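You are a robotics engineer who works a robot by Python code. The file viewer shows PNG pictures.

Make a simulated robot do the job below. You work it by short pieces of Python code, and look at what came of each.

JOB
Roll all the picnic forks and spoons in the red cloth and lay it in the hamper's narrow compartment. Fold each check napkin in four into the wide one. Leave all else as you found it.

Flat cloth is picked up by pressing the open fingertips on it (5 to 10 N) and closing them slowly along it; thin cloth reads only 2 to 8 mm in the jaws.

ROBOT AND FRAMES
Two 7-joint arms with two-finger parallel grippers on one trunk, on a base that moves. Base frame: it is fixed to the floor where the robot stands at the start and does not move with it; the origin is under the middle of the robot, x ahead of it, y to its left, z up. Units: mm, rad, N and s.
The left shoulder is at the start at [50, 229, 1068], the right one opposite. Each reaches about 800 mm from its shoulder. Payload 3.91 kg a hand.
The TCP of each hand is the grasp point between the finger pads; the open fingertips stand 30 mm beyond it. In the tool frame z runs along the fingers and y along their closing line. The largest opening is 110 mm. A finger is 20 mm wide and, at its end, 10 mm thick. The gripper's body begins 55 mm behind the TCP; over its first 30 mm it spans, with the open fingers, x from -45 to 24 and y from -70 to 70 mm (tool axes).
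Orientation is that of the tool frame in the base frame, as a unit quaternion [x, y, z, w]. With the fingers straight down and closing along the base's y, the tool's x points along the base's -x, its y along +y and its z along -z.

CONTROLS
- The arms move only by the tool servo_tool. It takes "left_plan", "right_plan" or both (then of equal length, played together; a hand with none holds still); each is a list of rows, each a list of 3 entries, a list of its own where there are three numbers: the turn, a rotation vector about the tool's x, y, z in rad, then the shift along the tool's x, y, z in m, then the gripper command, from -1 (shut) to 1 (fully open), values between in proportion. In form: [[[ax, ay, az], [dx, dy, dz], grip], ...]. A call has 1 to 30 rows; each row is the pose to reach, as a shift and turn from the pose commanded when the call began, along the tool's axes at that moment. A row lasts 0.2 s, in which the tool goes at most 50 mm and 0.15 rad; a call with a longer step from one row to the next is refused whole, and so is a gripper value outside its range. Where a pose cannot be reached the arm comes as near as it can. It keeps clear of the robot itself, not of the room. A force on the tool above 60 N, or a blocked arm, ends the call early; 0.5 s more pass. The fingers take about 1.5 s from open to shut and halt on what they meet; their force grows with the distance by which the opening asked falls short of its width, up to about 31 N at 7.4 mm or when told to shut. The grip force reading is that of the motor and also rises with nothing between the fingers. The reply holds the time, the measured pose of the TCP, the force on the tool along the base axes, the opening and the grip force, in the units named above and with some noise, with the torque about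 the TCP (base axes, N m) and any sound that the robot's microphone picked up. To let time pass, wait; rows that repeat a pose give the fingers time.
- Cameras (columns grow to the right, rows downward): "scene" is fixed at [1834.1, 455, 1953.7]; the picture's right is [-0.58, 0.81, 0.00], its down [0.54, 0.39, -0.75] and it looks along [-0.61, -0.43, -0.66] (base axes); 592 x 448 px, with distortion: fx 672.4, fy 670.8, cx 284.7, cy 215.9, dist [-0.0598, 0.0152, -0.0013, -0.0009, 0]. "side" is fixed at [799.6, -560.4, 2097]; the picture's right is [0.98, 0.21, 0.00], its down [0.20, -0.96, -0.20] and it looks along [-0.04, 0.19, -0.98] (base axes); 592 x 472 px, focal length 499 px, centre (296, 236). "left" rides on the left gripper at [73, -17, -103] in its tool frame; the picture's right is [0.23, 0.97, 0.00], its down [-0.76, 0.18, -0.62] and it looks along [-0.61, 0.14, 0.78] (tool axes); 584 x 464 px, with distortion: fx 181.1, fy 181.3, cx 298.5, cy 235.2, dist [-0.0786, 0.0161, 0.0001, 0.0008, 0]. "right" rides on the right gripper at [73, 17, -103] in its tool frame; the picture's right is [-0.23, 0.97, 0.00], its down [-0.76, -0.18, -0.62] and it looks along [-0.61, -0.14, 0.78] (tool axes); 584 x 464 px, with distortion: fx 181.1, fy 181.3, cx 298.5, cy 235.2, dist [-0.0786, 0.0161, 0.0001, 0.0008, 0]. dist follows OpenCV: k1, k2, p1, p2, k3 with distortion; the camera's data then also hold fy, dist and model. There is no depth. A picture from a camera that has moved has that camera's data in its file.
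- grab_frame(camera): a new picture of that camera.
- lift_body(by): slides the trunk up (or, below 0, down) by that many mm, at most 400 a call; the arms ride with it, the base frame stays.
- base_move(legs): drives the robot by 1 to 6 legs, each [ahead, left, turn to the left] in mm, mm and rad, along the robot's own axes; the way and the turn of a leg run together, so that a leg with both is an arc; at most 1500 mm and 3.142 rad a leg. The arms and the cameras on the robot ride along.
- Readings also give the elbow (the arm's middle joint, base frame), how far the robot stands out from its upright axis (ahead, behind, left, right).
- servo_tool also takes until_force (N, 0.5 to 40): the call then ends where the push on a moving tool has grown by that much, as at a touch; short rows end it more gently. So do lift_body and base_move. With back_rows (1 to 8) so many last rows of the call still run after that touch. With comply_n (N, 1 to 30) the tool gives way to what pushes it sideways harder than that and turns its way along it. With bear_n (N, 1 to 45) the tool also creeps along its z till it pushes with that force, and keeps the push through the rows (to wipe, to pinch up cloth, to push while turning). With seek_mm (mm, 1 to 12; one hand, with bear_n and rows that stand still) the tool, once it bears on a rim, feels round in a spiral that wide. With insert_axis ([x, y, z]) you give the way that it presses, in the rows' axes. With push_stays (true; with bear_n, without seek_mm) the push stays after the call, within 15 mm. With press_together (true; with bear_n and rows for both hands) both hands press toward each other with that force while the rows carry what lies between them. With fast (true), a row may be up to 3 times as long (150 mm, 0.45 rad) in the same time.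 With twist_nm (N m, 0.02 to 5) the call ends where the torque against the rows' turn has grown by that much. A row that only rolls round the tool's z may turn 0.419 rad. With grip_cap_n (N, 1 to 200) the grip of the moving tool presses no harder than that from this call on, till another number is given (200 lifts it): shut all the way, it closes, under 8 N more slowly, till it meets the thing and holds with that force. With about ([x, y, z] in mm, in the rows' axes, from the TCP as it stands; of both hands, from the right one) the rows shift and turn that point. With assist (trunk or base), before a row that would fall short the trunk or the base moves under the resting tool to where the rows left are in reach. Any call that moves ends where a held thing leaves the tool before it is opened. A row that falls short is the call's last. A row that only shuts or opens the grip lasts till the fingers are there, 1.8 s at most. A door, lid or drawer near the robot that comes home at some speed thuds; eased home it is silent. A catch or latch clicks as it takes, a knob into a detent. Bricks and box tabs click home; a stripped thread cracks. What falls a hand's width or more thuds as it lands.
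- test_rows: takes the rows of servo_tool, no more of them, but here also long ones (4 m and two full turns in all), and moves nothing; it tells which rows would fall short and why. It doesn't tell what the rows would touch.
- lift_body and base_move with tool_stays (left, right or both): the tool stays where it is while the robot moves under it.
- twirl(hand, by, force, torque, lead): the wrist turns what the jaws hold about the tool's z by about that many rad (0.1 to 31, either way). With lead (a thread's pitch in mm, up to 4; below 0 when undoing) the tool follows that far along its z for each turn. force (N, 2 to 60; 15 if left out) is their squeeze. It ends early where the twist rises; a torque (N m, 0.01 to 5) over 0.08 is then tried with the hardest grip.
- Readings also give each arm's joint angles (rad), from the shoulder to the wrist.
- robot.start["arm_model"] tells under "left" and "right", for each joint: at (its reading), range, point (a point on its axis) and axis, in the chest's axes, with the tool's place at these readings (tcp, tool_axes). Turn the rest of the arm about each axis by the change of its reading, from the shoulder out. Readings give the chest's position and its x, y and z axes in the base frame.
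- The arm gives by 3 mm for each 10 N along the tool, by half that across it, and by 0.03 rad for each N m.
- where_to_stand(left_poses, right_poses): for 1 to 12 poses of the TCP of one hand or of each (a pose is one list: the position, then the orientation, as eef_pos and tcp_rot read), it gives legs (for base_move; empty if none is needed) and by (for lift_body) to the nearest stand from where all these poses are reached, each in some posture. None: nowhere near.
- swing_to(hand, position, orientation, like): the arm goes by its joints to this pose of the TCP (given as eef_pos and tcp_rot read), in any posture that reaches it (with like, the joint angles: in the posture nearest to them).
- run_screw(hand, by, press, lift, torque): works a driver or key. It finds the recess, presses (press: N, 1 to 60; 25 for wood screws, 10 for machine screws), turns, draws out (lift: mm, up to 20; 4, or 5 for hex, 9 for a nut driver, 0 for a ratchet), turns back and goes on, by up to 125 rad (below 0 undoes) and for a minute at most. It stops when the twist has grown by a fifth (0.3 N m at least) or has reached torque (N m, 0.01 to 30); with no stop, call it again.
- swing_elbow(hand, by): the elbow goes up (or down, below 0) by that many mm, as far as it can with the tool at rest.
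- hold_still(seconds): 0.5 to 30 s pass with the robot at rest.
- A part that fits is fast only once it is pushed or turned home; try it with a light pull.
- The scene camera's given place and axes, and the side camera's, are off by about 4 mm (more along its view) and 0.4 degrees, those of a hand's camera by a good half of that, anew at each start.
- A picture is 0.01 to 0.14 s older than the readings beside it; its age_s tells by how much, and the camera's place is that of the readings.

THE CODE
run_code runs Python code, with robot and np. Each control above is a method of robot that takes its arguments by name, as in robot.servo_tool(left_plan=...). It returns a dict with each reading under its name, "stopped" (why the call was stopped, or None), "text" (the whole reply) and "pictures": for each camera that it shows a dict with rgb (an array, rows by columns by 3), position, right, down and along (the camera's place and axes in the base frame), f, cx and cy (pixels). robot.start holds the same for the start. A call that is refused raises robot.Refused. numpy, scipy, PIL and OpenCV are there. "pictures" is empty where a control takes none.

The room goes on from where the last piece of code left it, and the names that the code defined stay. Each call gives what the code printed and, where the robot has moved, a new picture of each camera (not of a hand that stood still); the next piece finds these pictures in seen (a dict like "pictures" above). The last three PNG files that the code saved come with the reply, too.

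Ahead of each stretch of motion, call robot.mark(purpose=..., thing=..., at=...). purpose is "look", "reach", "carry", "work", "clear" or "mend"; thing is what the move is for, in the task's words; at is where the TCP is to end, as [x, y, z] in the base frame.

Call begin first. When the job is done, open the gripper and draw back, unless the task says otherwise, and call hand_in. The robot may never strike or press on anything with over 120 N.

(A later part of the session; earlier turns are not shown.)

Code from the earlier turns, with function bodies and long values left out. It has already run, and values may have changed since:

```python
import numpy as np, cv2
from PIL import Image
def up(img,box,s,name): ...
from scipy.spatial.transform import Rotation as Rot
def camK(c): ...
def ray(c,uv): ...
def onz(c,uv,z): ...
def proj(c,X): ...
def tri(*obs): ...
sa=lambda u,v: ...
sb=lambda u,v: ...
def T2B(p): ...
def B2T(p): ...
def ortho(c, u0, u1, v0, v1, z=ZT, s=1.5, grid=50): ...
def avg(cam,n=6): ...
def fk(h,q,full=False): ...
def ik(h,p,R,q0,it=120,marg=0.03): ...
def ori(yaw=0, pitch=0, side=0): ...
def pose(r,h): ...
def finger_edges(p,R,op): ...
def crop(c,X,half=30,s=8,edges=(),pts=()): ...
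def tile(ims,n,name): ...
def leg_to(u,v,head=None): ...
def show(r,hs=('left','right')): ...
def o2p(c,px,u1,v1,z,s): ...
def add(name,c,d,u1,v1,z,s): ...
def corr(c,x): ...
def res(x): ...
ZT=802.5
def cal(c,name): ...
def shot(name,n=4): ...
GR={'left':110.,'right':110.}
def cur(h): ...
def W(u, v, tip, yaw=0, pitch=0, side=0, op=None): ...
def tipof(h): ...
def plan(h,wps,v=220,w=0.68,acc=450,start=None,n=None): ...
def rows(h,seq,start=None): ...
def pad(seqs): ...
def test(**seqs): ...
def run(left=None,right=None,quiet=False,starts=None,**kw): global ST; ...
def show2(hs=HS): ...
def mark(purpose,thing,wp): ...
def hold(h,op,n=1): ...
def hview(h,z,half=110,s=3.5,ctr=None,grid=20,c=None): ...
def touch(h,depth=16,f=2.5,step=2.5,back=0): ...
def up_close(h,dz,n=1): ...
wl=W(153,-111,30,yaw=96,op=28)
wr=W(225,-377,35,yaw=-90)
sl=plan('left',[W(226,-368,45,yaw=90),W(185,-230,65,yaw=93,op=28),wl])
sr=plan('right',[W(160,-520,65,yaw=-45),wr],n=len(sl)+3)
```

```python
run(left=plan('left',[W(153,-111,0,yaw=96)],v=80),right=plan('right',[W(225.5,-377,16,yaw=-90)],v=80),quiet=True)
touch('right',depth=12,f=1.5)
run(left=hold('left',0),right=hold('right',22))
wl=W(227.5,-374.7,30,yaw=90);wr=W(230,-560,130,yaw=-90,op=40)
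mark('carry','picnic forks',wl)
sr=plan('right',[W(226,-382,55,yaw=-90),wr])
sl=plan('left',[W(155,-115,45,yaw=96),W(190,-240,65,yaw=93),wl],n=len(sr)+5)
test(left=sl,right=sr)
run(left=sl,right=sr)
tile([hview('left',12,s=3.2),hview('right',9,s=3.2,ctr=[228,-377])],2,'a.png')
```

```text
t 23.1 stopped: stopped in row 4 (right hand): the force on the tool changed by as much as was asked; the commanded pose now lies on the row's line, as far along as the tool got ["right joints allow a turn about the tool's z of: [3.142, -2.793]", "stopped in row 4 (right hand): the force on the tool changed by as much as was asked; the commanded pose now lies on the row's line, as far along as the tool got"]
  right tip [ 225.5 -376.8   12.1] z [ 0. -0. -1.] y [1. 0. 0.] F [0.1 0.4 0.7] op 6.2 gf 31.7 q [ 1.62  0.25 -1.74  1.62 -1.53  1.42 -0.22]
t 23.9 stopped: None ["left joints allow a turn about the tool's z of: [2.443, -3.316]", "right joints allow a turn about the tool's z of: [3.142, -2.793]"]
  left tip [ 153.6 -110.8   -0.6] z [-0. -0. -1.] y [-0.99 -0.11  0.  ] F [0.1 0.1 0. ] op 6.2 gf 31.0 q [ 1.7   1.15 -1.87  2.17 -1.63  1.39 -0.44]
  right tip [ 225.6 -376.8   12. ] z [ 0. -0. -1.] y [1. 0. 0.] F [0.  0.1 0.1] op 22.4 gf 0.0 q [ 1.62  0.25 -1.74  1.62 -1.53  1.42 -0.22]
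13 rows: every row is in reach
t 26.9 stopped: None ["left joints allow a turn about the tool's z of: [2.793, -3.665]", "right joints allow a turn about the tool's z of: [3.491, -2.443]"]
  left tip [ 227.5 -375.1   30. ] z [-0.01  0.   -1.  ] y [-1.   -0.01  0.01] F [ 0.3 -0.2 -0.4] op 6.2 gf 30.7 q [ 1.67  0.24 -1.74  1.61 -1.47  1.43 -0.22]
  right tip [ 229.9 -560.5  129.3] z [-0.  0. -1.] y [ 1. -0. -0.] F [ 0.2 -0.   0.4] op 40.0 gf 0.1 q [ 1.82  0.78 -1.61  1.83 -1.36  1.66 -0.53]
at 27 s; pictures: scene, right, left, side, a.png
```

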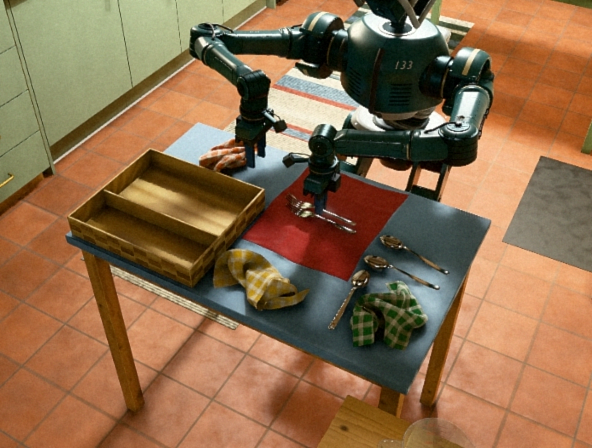

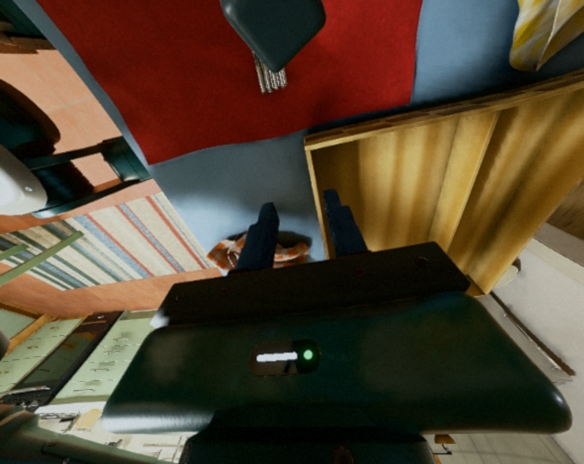

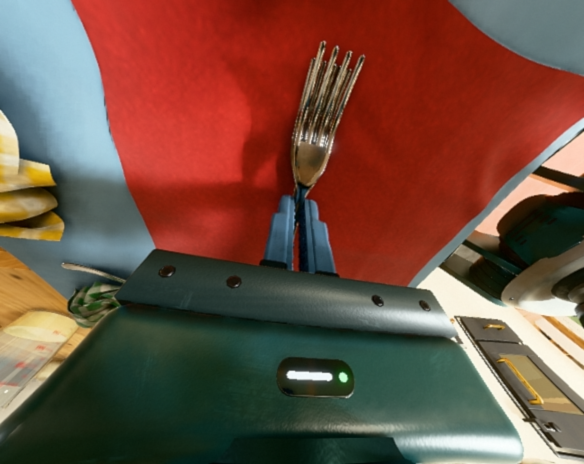

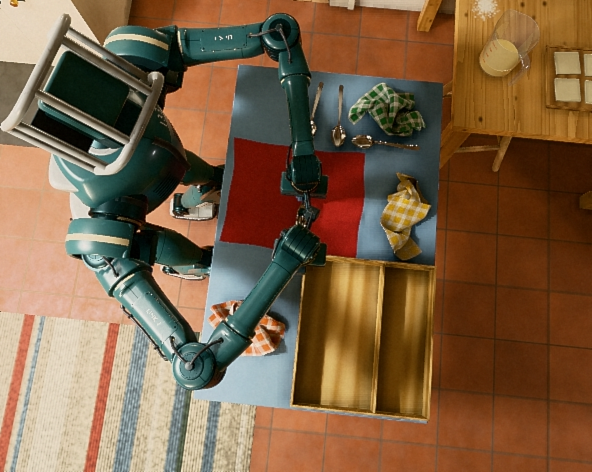

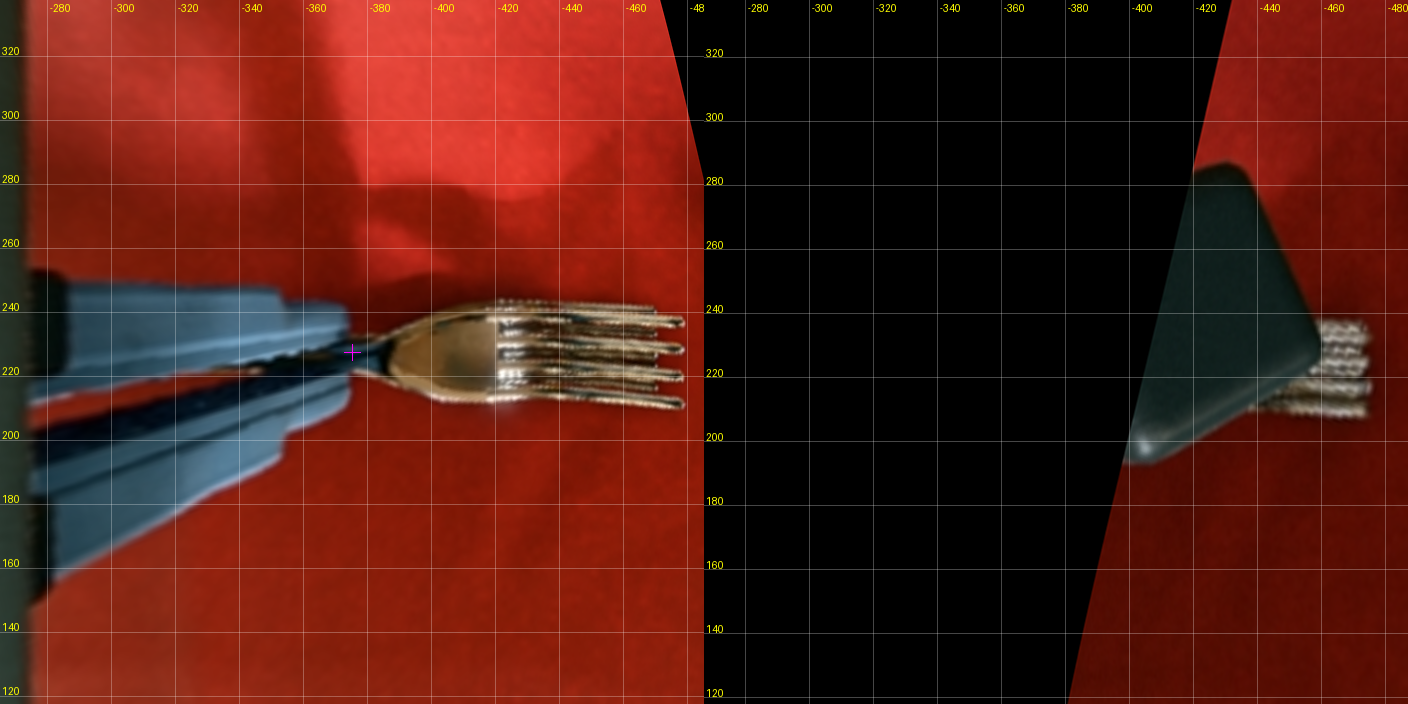

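```python
run(left=plan('left',[W(228,-375,18,yaw=90)],v=80),quiet=True)
touch('left',depth=12,f=1.5)
run(left=hold('left',22),quiet=True)
wl=W(232,-130,30,yaw=84,op=28)
mark('reach','picnic spoons',wl)
run(left=plan('left',[W(228,-370,52,yaw=90),W(230,-230,62,yaw=87,op=28),wl]))
S=shot('side');C=shot('scene')
tile([hview('left',9,s=3.2),ortho(C,120,340,-490,-270,z=ZT+10,s=3.2,grid=20)],2,'a.png')
```

```text
t 29.0 stopped: stopped in row 4 (left hand): the force on the tool changed by as much as was asked; the commanded pose now lies on the row's line, as far along as the tool got ["left joints allow a turn about the tool's z of: [2.793, -3.142]", "stopped in row 4 (left hand): the force on the tool changed by as much as was asked; the commanded pose now lies on the row's line, as far along as the tool got"]
  left tip [ 227.5 -375.1   12.8] z [ 0.01 -0.   -1.  ] y [-1.    0.01 -0.01] F [0.  0.  0.8] op 6.2 gf 30.8 q [ 1.64  0.24 -1.76  1.61 -1.51  1.4  -0.22]
t 32.0 stopped: None ["left joints allow a turn about the tool's z of: [2.094, -3.665]"]
  left tip [ 231.5 -129.3   30.8] z [-0.01  0.   -1.  ] y [-1.    0.1   0.01] F [ 0.2 -0.3 -0.1] op 28.1 gf 0.1 q [ 1.7   0.95 -1.77  1.87 -1.52  1.46 -0.75]
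at 32 s; pictures: scene, left, side, a.png
```

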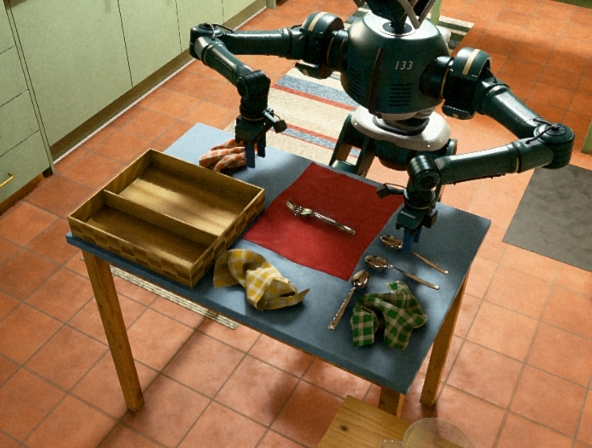

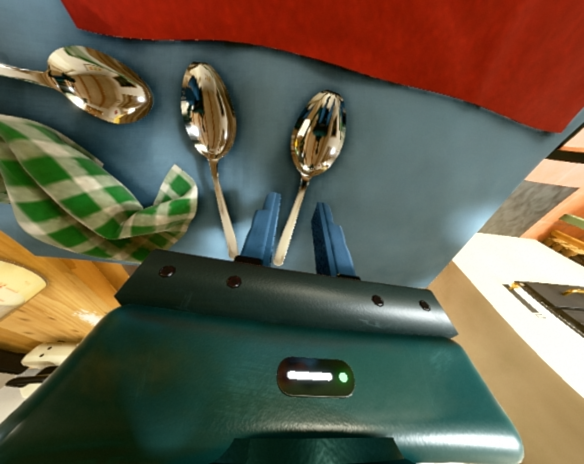

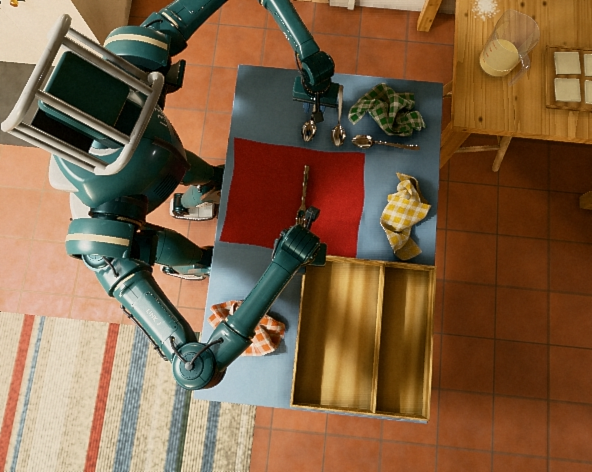

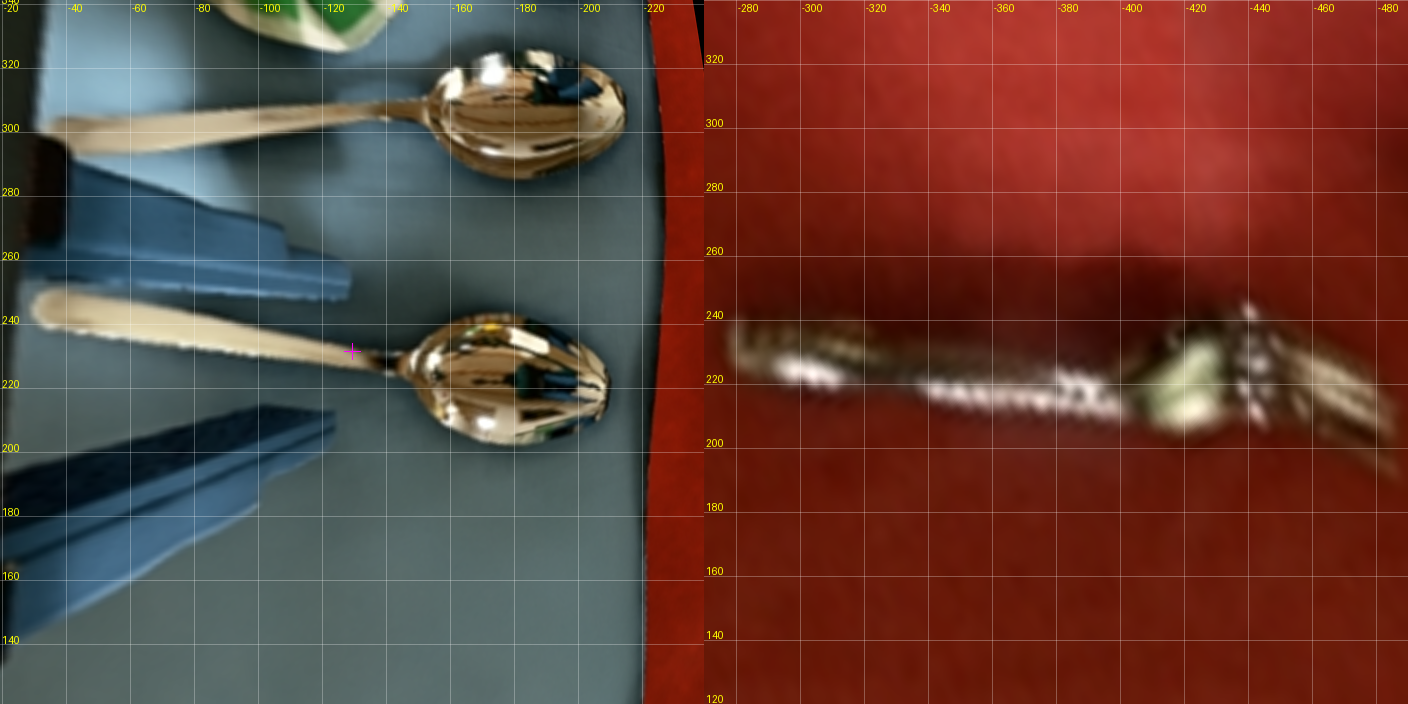

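```python
run(left=plan('left',[W(230.3,-130,4,yaw=81.7)],v=80),quiet=True)
run(left=hold('left',0))
wl=W(259,-384,14,yaw=94)
mark('carry','picnic spoons',wl)
run(left=plan('left',[W(232,-135,40,yaw=83),W(250,-260,62,yaw=89),W(259,-378,48,yaw=94),wl]),quiet=True)
touch('left',depth=14,f=1.5)
run(left=hold('left',17),quiet=True)
wl=W(304,-134,34,yaw=92.5,op=26)
mark('reach','picnic spoons',wl)
run(left=plan('left',[W(259,-381,48,yaw=94),W(285,-250,70,yaw=93,op=26),wl]))
S=shot('side');C=shot('scene')
tile([hview('left',9,s=3.2),ortho(S,120,340,-490,-270,z=ZT+10,s=3.2,grid=20)],2,'a.png')
```

```text
t 33.8 stopped: None ["left joints allow a turn about the tool's z of: [2.094, -3.665]"]
  left tip [ 231.1 -129.7    3.9] z [ 0. -0. -1.] y [-0.99  0.15 -0.  ] F [ 0.2 -0.1  0.2] op 5.2 gf 31.2 q [ 1.64  0.95 -1.79  1.88 -1.58  1.4  -0.79]
t 38.6 stopped: stopped in row 6 (left hand): the force on the tool changed by as much as was asked; the commanded pose now lies on the row's line, as far along as the tool got ["left joints allow a turn about the tool's z of: [2.618, -3.316]", "stopped in row 6 (left hand): the force on the tool changed by as much as was asked; the commanded pose now lies on the row's line, as far along as the tool got"]
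  left tip [ 260.6 -384.6    4.8] z [ 0. -0. -1.] y [-1.   -0.08 -0.  ] F [ 0.3 -0.   0.4] op 5.2 gf 31.2 q [ 1.61  0.18 -1.75  1.44 -1.51  1.41 -0.24]
t 41.5 stopped: None ["left joints allow a turn about the tool's z of: [2.094, -3.665]"]
  left tip [ 304.8 -133.3   33.9] z [-0.  0. -1.] y [-1.   -0.05  0.  ] F [ 0.4 -0.1  0.1] op 26.3 gf 0.0 q [ 1.66  0.78 -1.74  1.54 -1.5   1.48 -0.76]
at 41 s; pictures: scene, left, side, a.png
```

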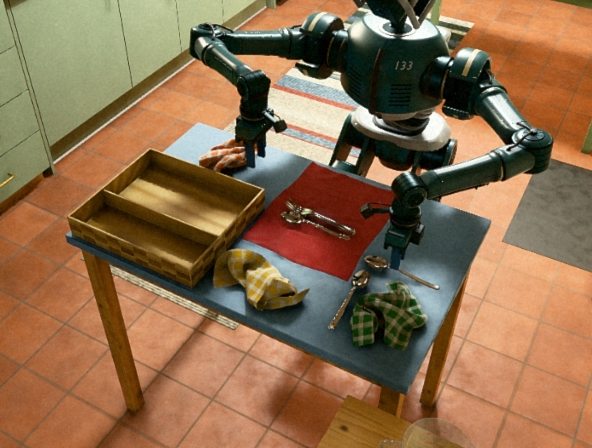

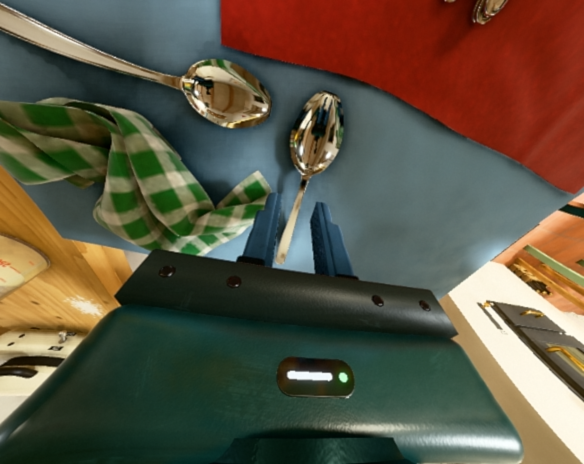

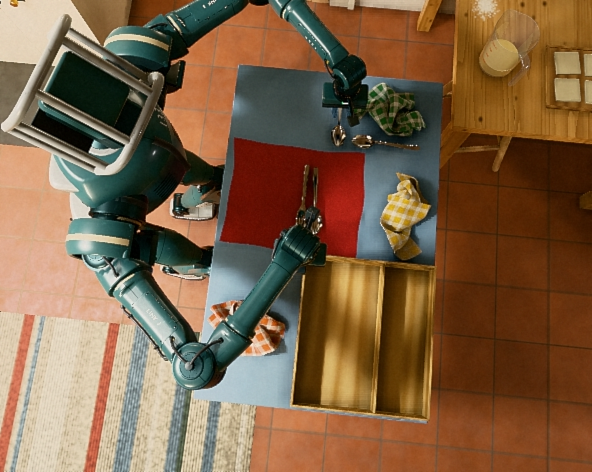

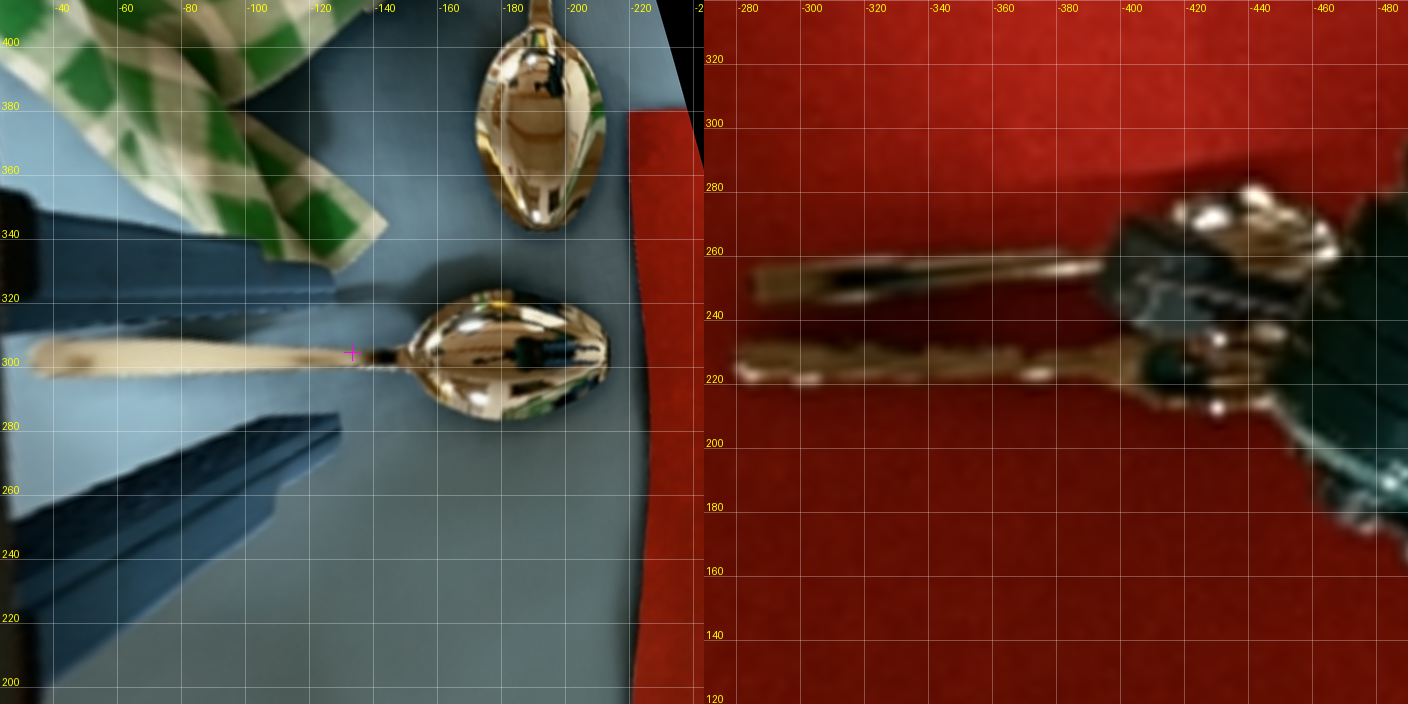

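```python
run(left=plan('left',[W(303,-134,4,yaw=90.3,op=22)],v=80),quiet=True)
run(left=hold('left',0))
wl=W(260,-384.5,22,yaw=94.3)
mark('carry','picnic spoons',wl)
run(left=plan('left',[W(302,-139,42,yaw=90.5),W(275,-260,66,yaw=92),W(260,-378,55,yaw=94),wl]),quiet=True)
touch('left',depth=16,f=1.5)
run(left=hold('left',17),quiet=True)
wl=W(425,-193,42,yaw=-1,pitch=8,op=24)
mark('reach','picnic spoons',wl)
sl=plan('left',[W(262,-381,58,yaw=92),W(350,-280,80,yaw=45,pitch=4,op=24),wl]);test(left=sl)
run(left=sl)
S=shot('side');C=shot('scene')
tile([hview('left',9,s=3.2),ortho(S,120,340,-490,-270,z=ZT+10,s=3.2,grid=20)],2,'a.png')
```

```text
t 43.2 stopped: None ["left joints allow a turn about the tool's z of: [2.094, -3.84]"]
  left tip [ 303.  -134.7    4.5] z [ 0.  0. -1.] y [-1. -0. -0.] F [0.  0.  0.2] op 5.5 gf 30.8 q [ 1.61  0.78 -1.75  1.55 -1.54  1.42 -0.8 ]
t 47.2 stopped: stopped in row 5 (left hand): the force on the tool changed by as much as was asked; the commanded pose now lies on the row's line, as far along as the tool got ["left joints allow a turn about the tool's z of: [2.618, -3.316]", "stopped in row 5 (left hand): the force on the tool changed by as much as was asked; the commanded pose now lies on the row's line, as far along as the tool got"]
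  left tip [ 260.3 -384.    13.9] z [ 0. -0. -1.] y [-1.   -0.08 -0.  ] F [ 0.3 -0.1  0.2] op 5.5 gf 31.1 q [ 1.62  0.19 -1.72  1.44 -1.51  1.43 -0.24]
15 rows: every row is in reach
t 51.2 stopped: None ["left joints allow a turn about the tool's z of: [0.349, -5.585]"]
  left tip [ 424.3 -193.3   40.4] z [ 0.13 -0.01 -0.99] y [ 0.02  1.   -0.  ] F [ 0.1 -0.1  0.2] op 23.4 gf 0.1 q [ 1.6   0.4  -1.65  0.98 -1.58  1.42 -2.57]
at 51 s; pictures: scene, left, side, a.png
```

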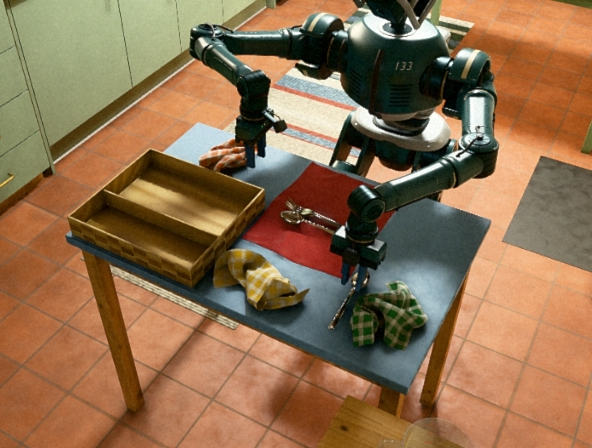

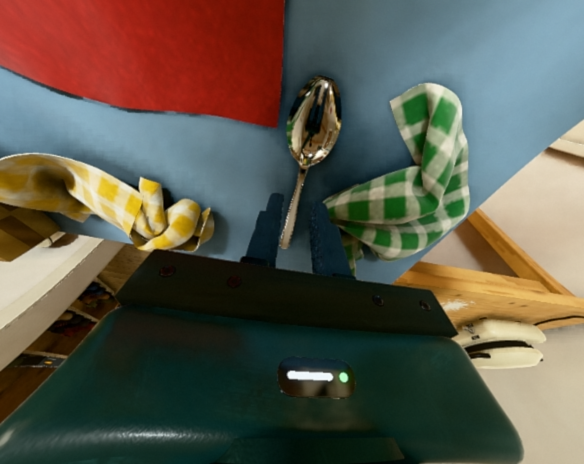

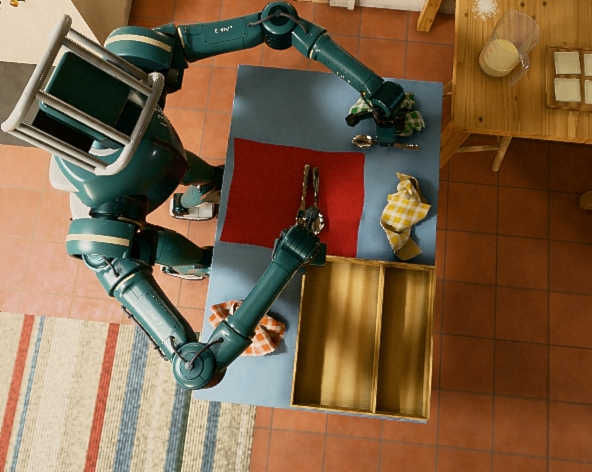

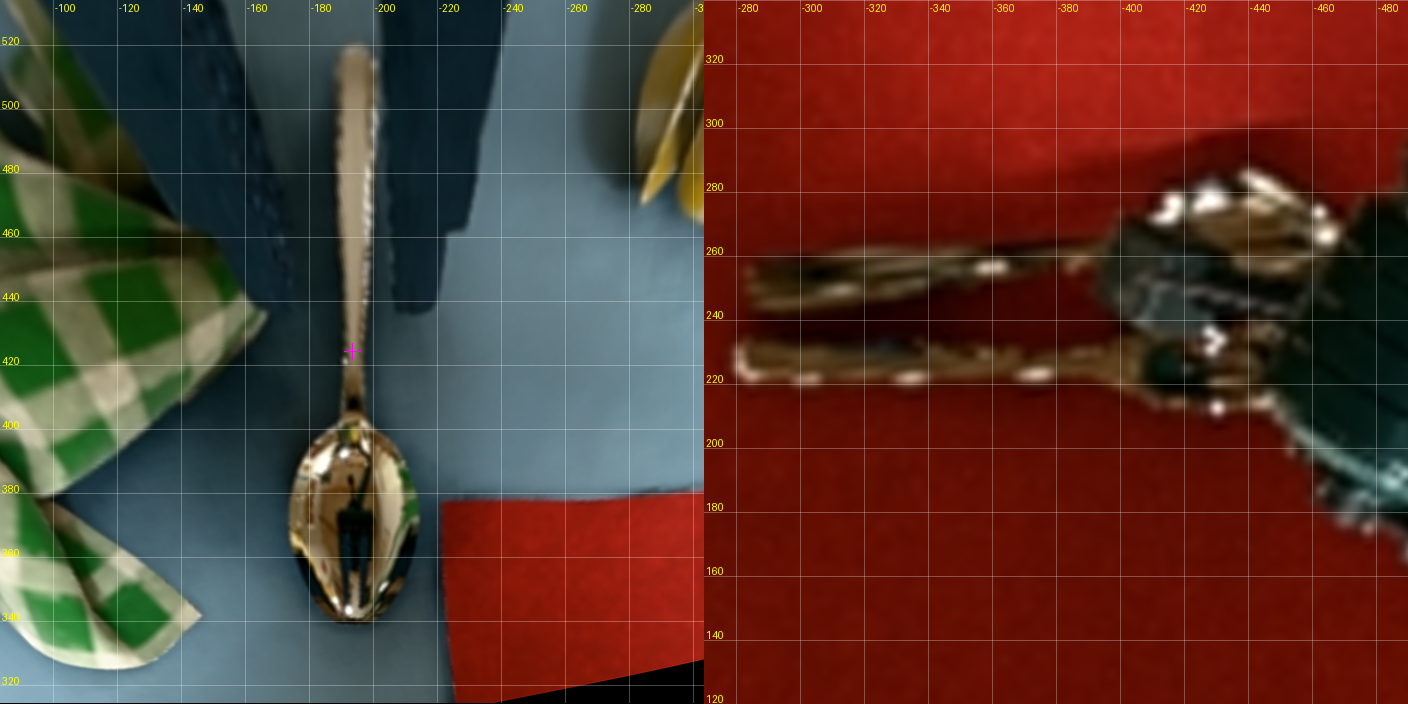

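```python
run(left=plan('left',[W(418,-193.5,4.5,yaw=-0.7,pitch=5,op=21)],v=80),quiet=True)
run(left=hold('left',0))
def WR(u,v,tip,R,op=None): return (np.array([u,v,ZT+tip])-30*R[:,2],R,op)
Rg=cur('left')[1];rz=lambda a:Rot.from_euler('z',a,degrees=True).as_matrix()
wl=WR(260.5,-384,30,rz(95)@Rg)
mark('carry','picnic spoons',wl)
sl=plan('left',[WR(415,-196,62,rz(3)@Rg),WR(335,-300,72,rz(55)@Rg),WR(263,-380,58,rz(93)@Rg),wl]);test(left=sl)
run(left=sl)
tile([hview('left',20,s=3.2),ortho(shot('scene'),120,340,-490,-270,z=ZT+10,s=3.2,grid=20)],2,'a.png')
```

```text
t 53.2 stopped: None ["left joints allow a turn about the tool's z of: [0.349, -5.585]"]
  left tip [ 418.9 -193.9    5.3] z [ 0.09  0.01 -1.  ] y [0.01 1.   0.01] F [ 0.7  0.  -0.2] op 5.5 gf 31.4 q [ 1.55  0.37 -1.67  0.94 -1.58  1.4  -2.58]
16 rows: every row is in reach
t 57.0 stopped: None ["left joints allow a turn about the tool's z of: [2.618, -3.316]"]
  left tip [ 261.2 -384.5   30.6] z [-0.02  0.09 -1.  ] y [-1.   -0.07  0.01] F [-0.  -0.2 -0.8] op 5.5 gf 31.3 q [ 1.64  0.12 -1.71  1.37 -1.49  1.55 -0.25]
at 57 s; pictures: scene, left, side, a.png
```

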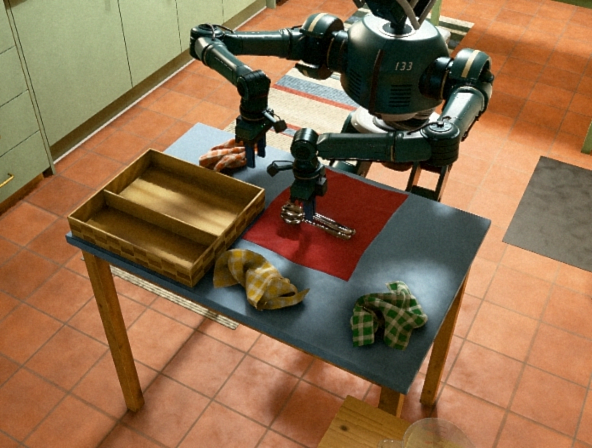

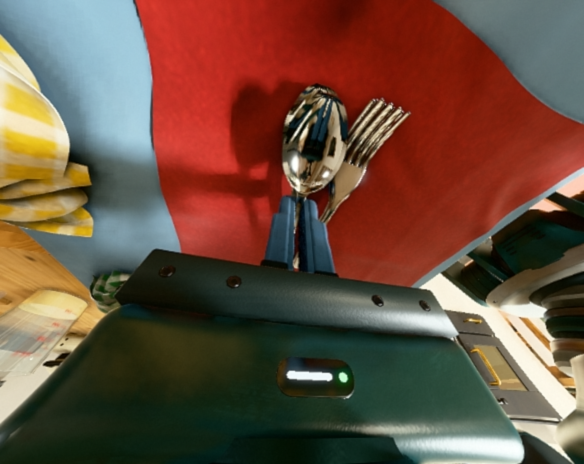

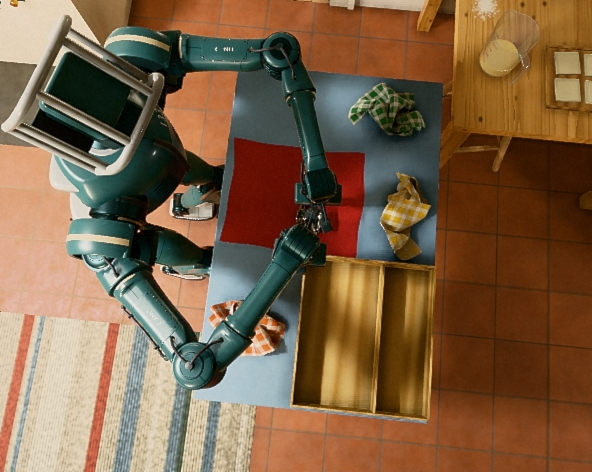

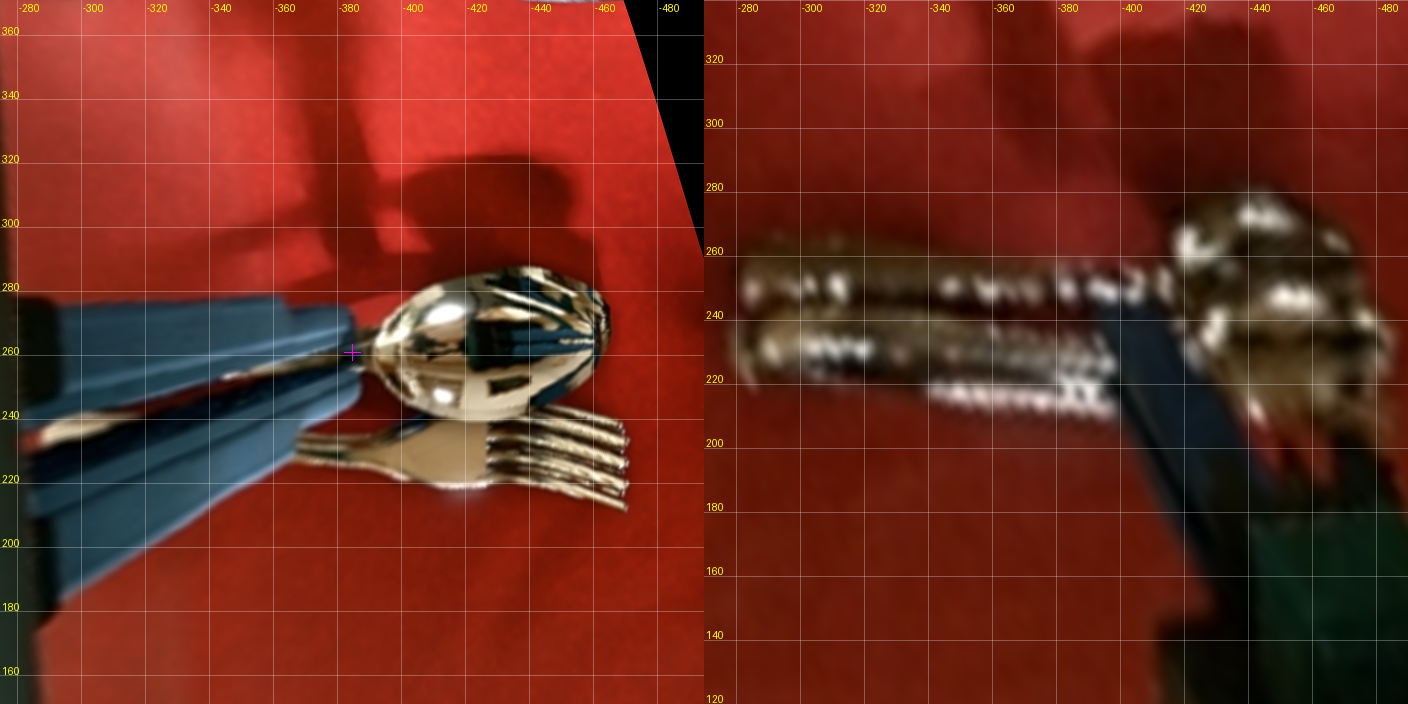

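```python
touch('left',depth=18,f=1.5)
run(left=hold('left',17),quiet=True)
wl=W(352,-258,14,yaw=90,op=36);wr=W(348,-490,17,yaw=-90,op=36)
mark('reach','red cloth',wl)
p=tipof('left')
sl=plan('left',[WR(p[0],p[1]+2,62,cur('left')[1]),W(330,-275,55,yaw=90,op=36),wl])
sr=plan('right',[W(290,-545,125,yaw=-90),W(345,-497,85,yaw=-90),wr],n=len(sl)+4)
test(left=sl,right=sr)
run(left=sl,right=sr)
tile([hview('left',-1,s=3.2),hview('right',2,s=3.2),ortho(shot('scene'),120,340,-490,-270,z=ZT+10,s=3.2,grid=20)],2,'a.png')
```

```text
t 58.8 stopped: stopped in row 6 (left hand): the force on the tool changed by as much as was asked; the commanded pose now lies on the row's line, as far along as the tool got ["left joints allow a turn about the tool's z of: [2.618, -3.316]", "stopped in row 6 (left hand): the force on the tool changed by as much as was asked; the commanded pose now lies on the row's line, as far along as the tool got"]
  left tip [ 261.1 -384.2   19.7] z [-0.02  0.09 -1.  ] y [-1.   -0.07  0.01] F [ 0.4 -0.2 -0.3] op 5.5 gf 31.1 q [ 1.63  0.12 -1.72  1.37 -1.5   1.53 -0.25]
11 rows: every row is in reach
t 61.9 stopped: None ["left joints allow a turn about the tool's z of: [2.269, -3.665]", "right joints allow a turn about the tool's z of: [3.665, -2.269]"]
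  left tip [ 351.2 -257.    14. ] z [ 0.  0. -1.] y [-1. -0. -0.] F [ 0.3 -0.3  0.2] op 36.4 gf 0.0 q [ 1.58  0.38 -1.68  1.21 -1.52  1.48 -0.74]
  right tip [ 348.4 -489.4   16.7] z [ 0. -0. -1.] y [ 1. -0.  0.] F [-0.2  0.3  0. ] op 37.2 gf 0.1 q [ 1.59  0.37 -1.68  1.22 -1.52  1.48 -0.73]
at 62 s; pictures: scene, right, left, side, a.png
```

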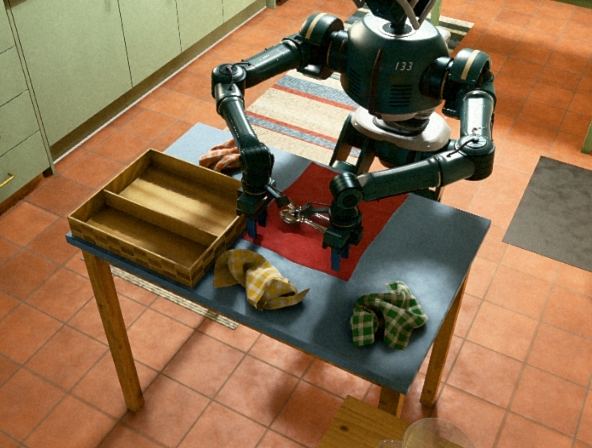

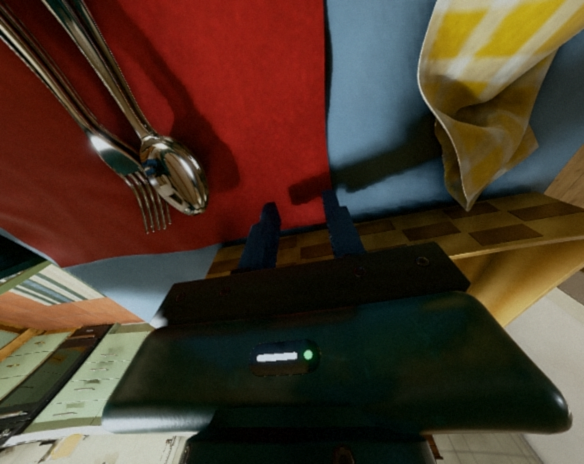

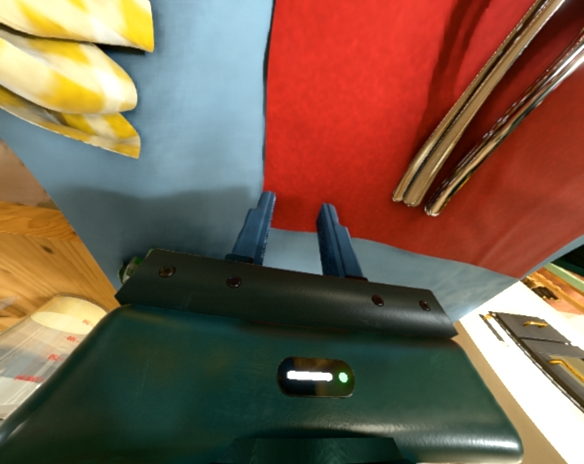

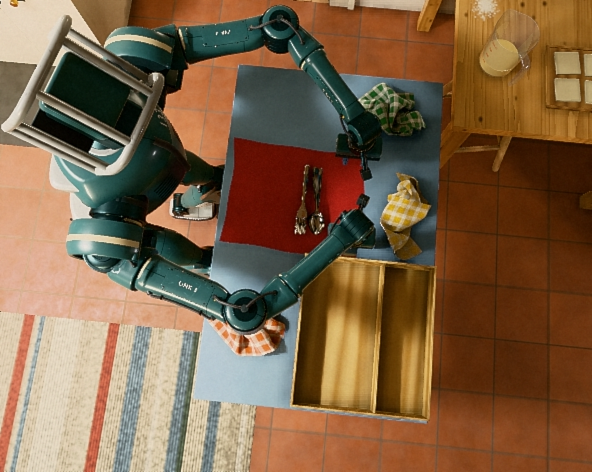

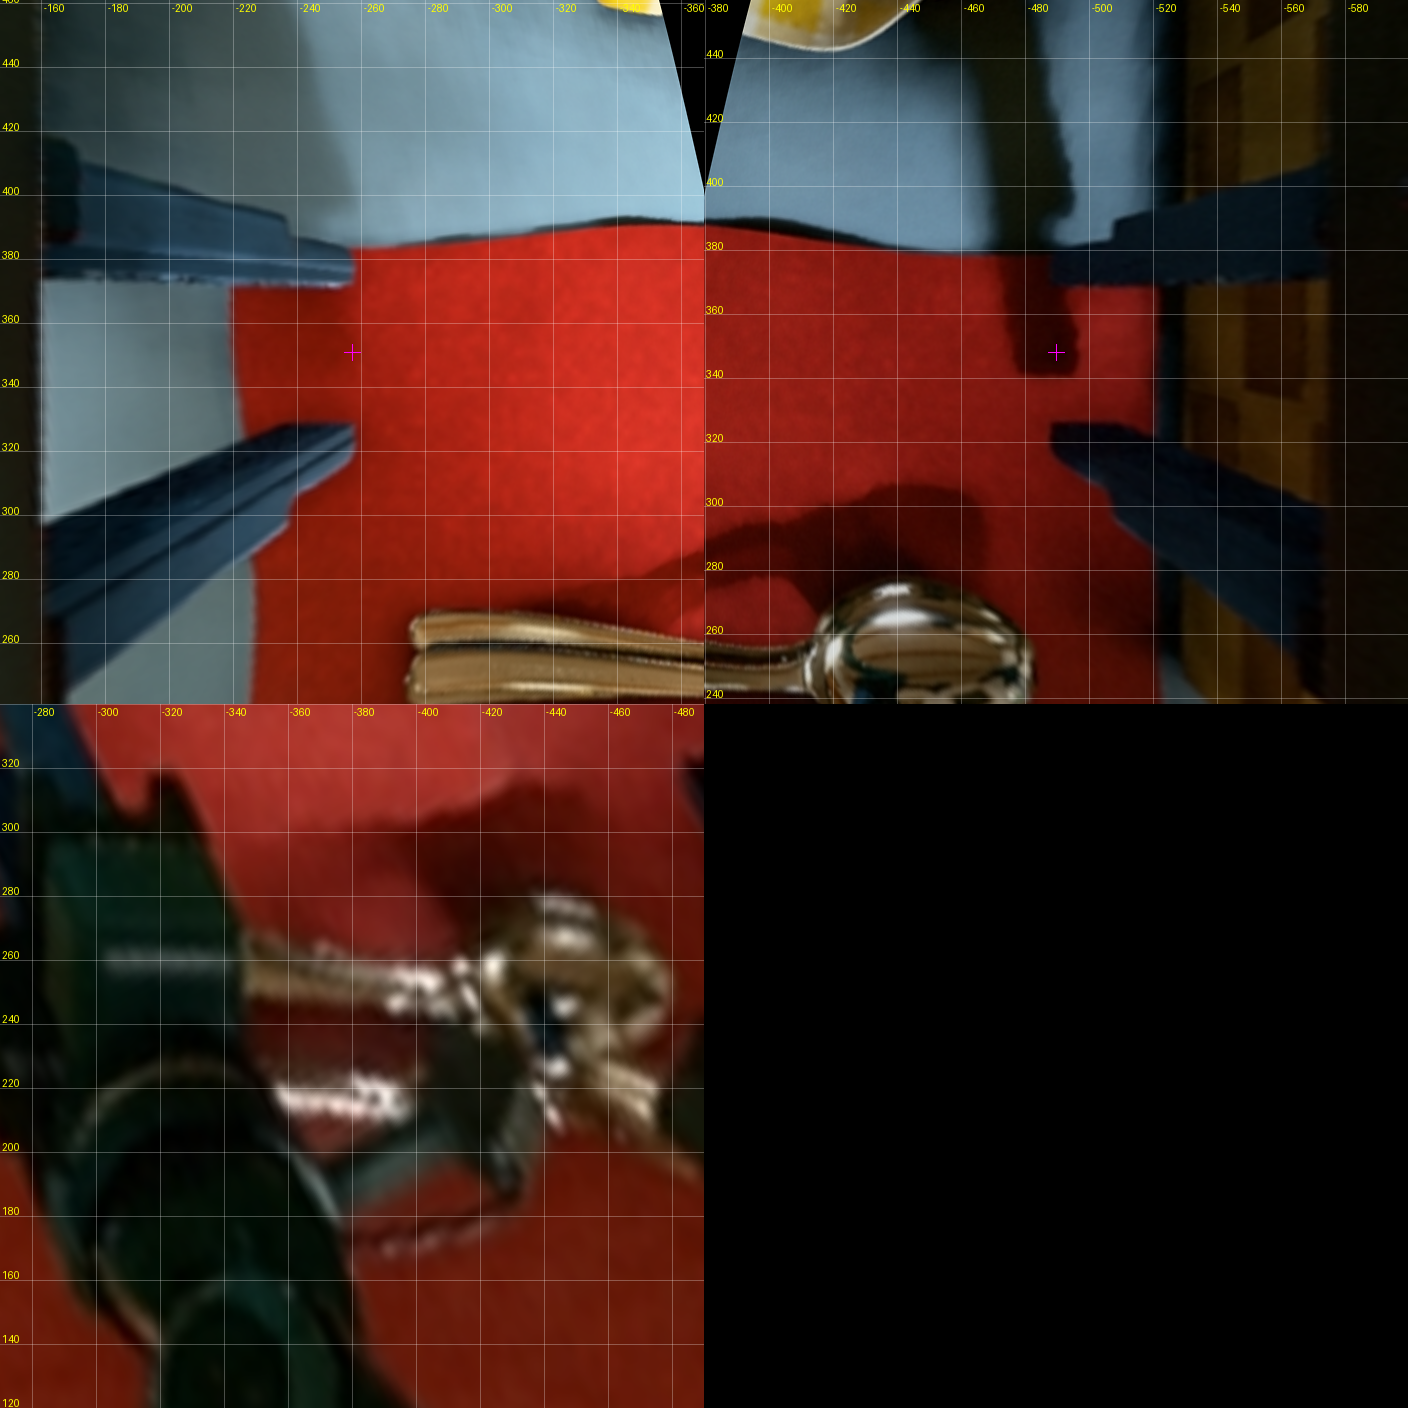

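```python
run(left=plan('left',[W(356,-257,1,yaw=90)],v=60),right=plan('right',[W(352,-490,3.5,yaw=-90)],v=60),quiet=True)
def pinch_seq(h,shift=(0,0),n0=4,n=8,n1=2):
    p,R=cur(h);g=GR[h];sh=np.array([shift[0],shift[1],0.])
    return [(p,R,g)]*n0+[(p+sh*(i+1)/n,R,g*(1-(i+1)/n)) for i in range(n)]+[(p+sh,R,0.)]*n1
mark('work','red cloth',W(342,-257,0,yaw=90))
run(left=pinch_seq('left',(-14,0)),right=pinch_seq('right',(-14,0)),bear_n=7)
def hc(h,box=(170,90,430,290),s=3,n=3):
    c=avg(h,n);x0,y0,x1,y1=box;im=c['rgb'][y0:y1,x0:x1].astype(float)
    im=np.clip(255*(im/255)**0.7,0,255).astype(np.uint8)
    return Image.fromarray(im).resize((int((x1-x0)*s),int((y1-y0)*s)),Image.LANCZOS)
tile([hc('left'),hc('right')],2,'a.png')
```

```text
t 65.8 stopped: None ["left joints allow a turn about the tool's z of: [2.269, -3.665]", "right joints allow a turn about the tool's z of: [3.665, -2.269]"]
  left tip [ 343.5 -258.3   -1.9] z [ 0.01 -0.   -1.  ] y [-1.    0.   -0.01] F [ 2.3 -0.4  7.2] op 2.9 gf 5.7 q [ 1.56  0.4  -1.69  1.26 -1.55  1.44 -0.7 ]
  right tip [ 339.2 -490.     2.3] z [ 0.  0. -1.] y [1. 0. 0.] F [2.2 1.2 7.9] op 2.9 gf 8.0 q [ 1.56  0.4  -1.69  1.27 -1.54  1.45 -0.71]
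at 66 s; pictures: scene, right, left, side, a.png
```

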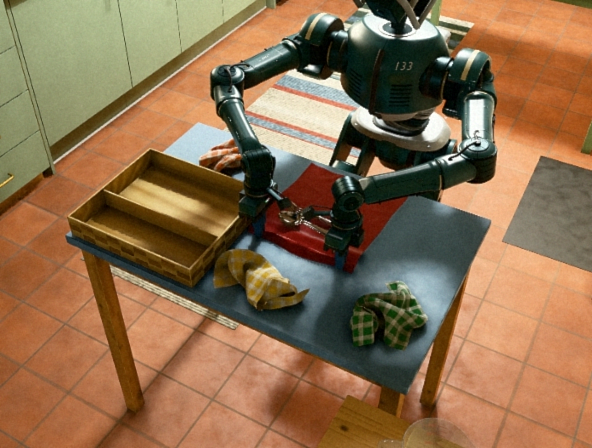

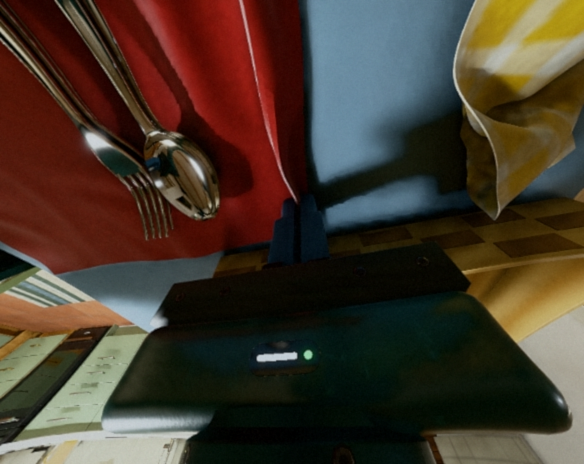

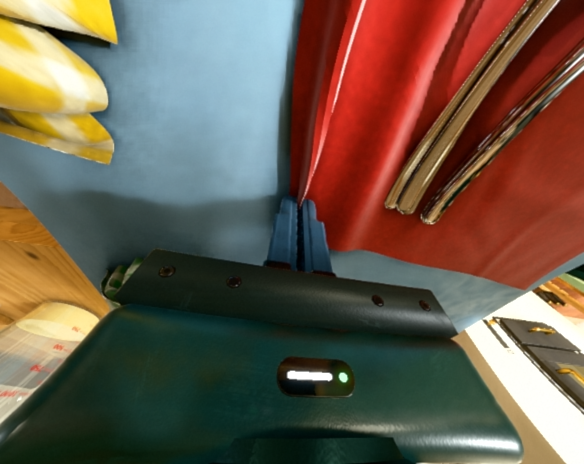

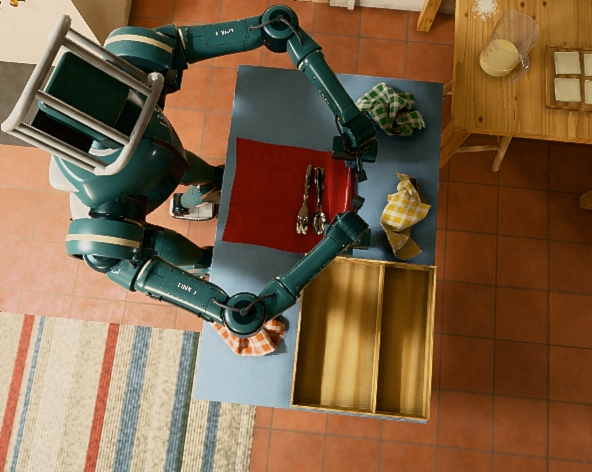

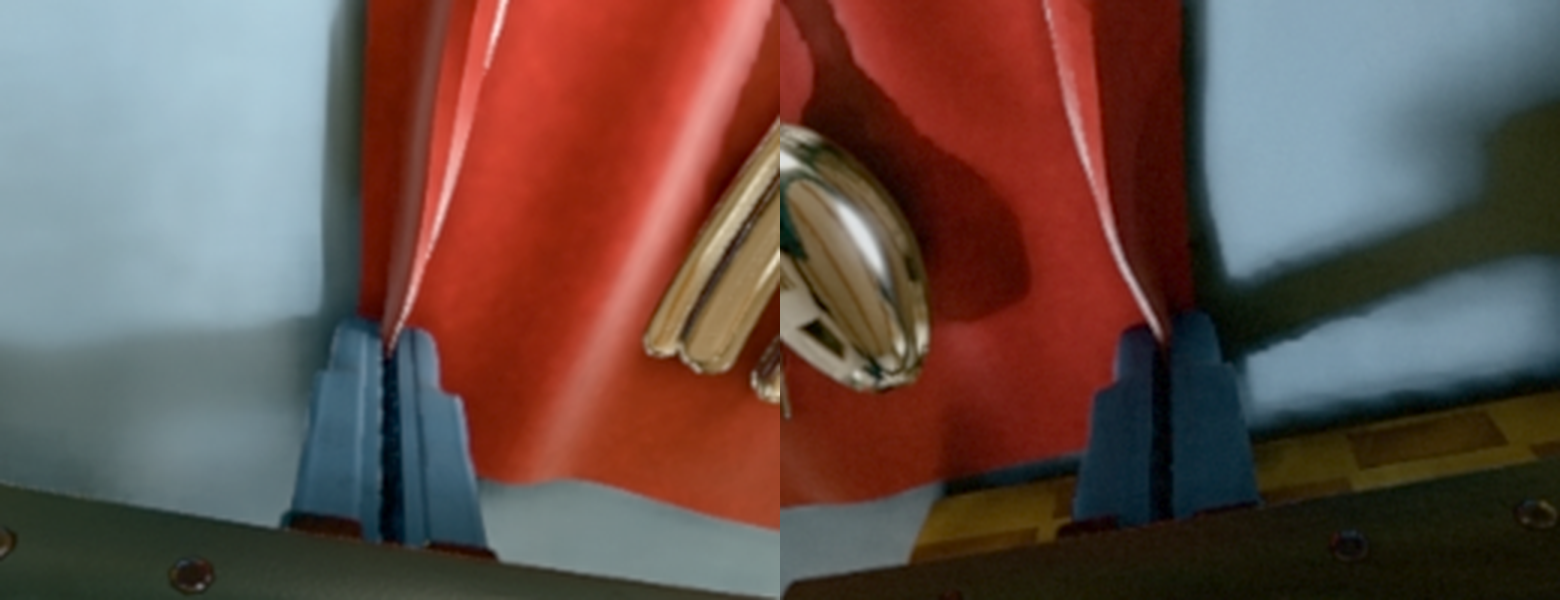

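```python
def both(wl,wr,**kw):
    sl=plan('left',wl,**kw);sr=plan('right',wr,**kw);n=max(len(sl),len(sr))
    return dict(left=plan('left',wl,n=n,**kw),right=plan('right',wr,n=n,**kw))
def zoom(cam,ctr,half=60,s=6,n=3,g=0.75):
    c=shot(cam,n);c['rgb']=np.clip(255*(c['rgb']/255.)**g,0,255).astype(np.uint8)
    return crop(c,T2B([ctr[0],ctr[1],ZT+(ctr[2] if len(ctr)>2 else 0)]),half,s)
mark('work','red cloth',W(285,-257,72,yaw=90))
arc=[(338,25,0),(315,55,8),(285,72,15)]
run(**both([W(u+3,-258,z-3,yaw=90,pitch=p) for u,z,p in arc],[W(u,-490,z,yaw=-90,pitch=p) for u,z,p in arc],v=70))
tile([zoom('scene',(270,-375,20),80,4),zoom('side',(270,-375,20),80,4)],2,'a.png')
```

```text
t 68.4 stopped: None ["left joints allow a turn about the tool's z of: [2.618, -3.316]", "right joints allow a turn about the tool's z of: [3.316, -2.618]"]
  left tip [ 286.9 -257.8   64.8] z [ 0.25 -0.   -0.97] y [-0.97 -0.01 -0.25] F [-0.1 -0.5 -0.1] op 2.9 gf 5.6 q [ 1.7   0.6  -1.68  1.81 -1.71  1.43 -0.34]
  right tip [ 283.7 -490.3   68.5] z [ 0.25  0.   -0.97] y [0.97 0.   0.25] F [ 0.4  1.3 -0.7] op 2.9 gf 7.5 q [ 1.7   0.6  -1.67  1.81 -1.7   1.43 -0.36]
at 68 s; pictures: scene, right, left, side, a.png
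```

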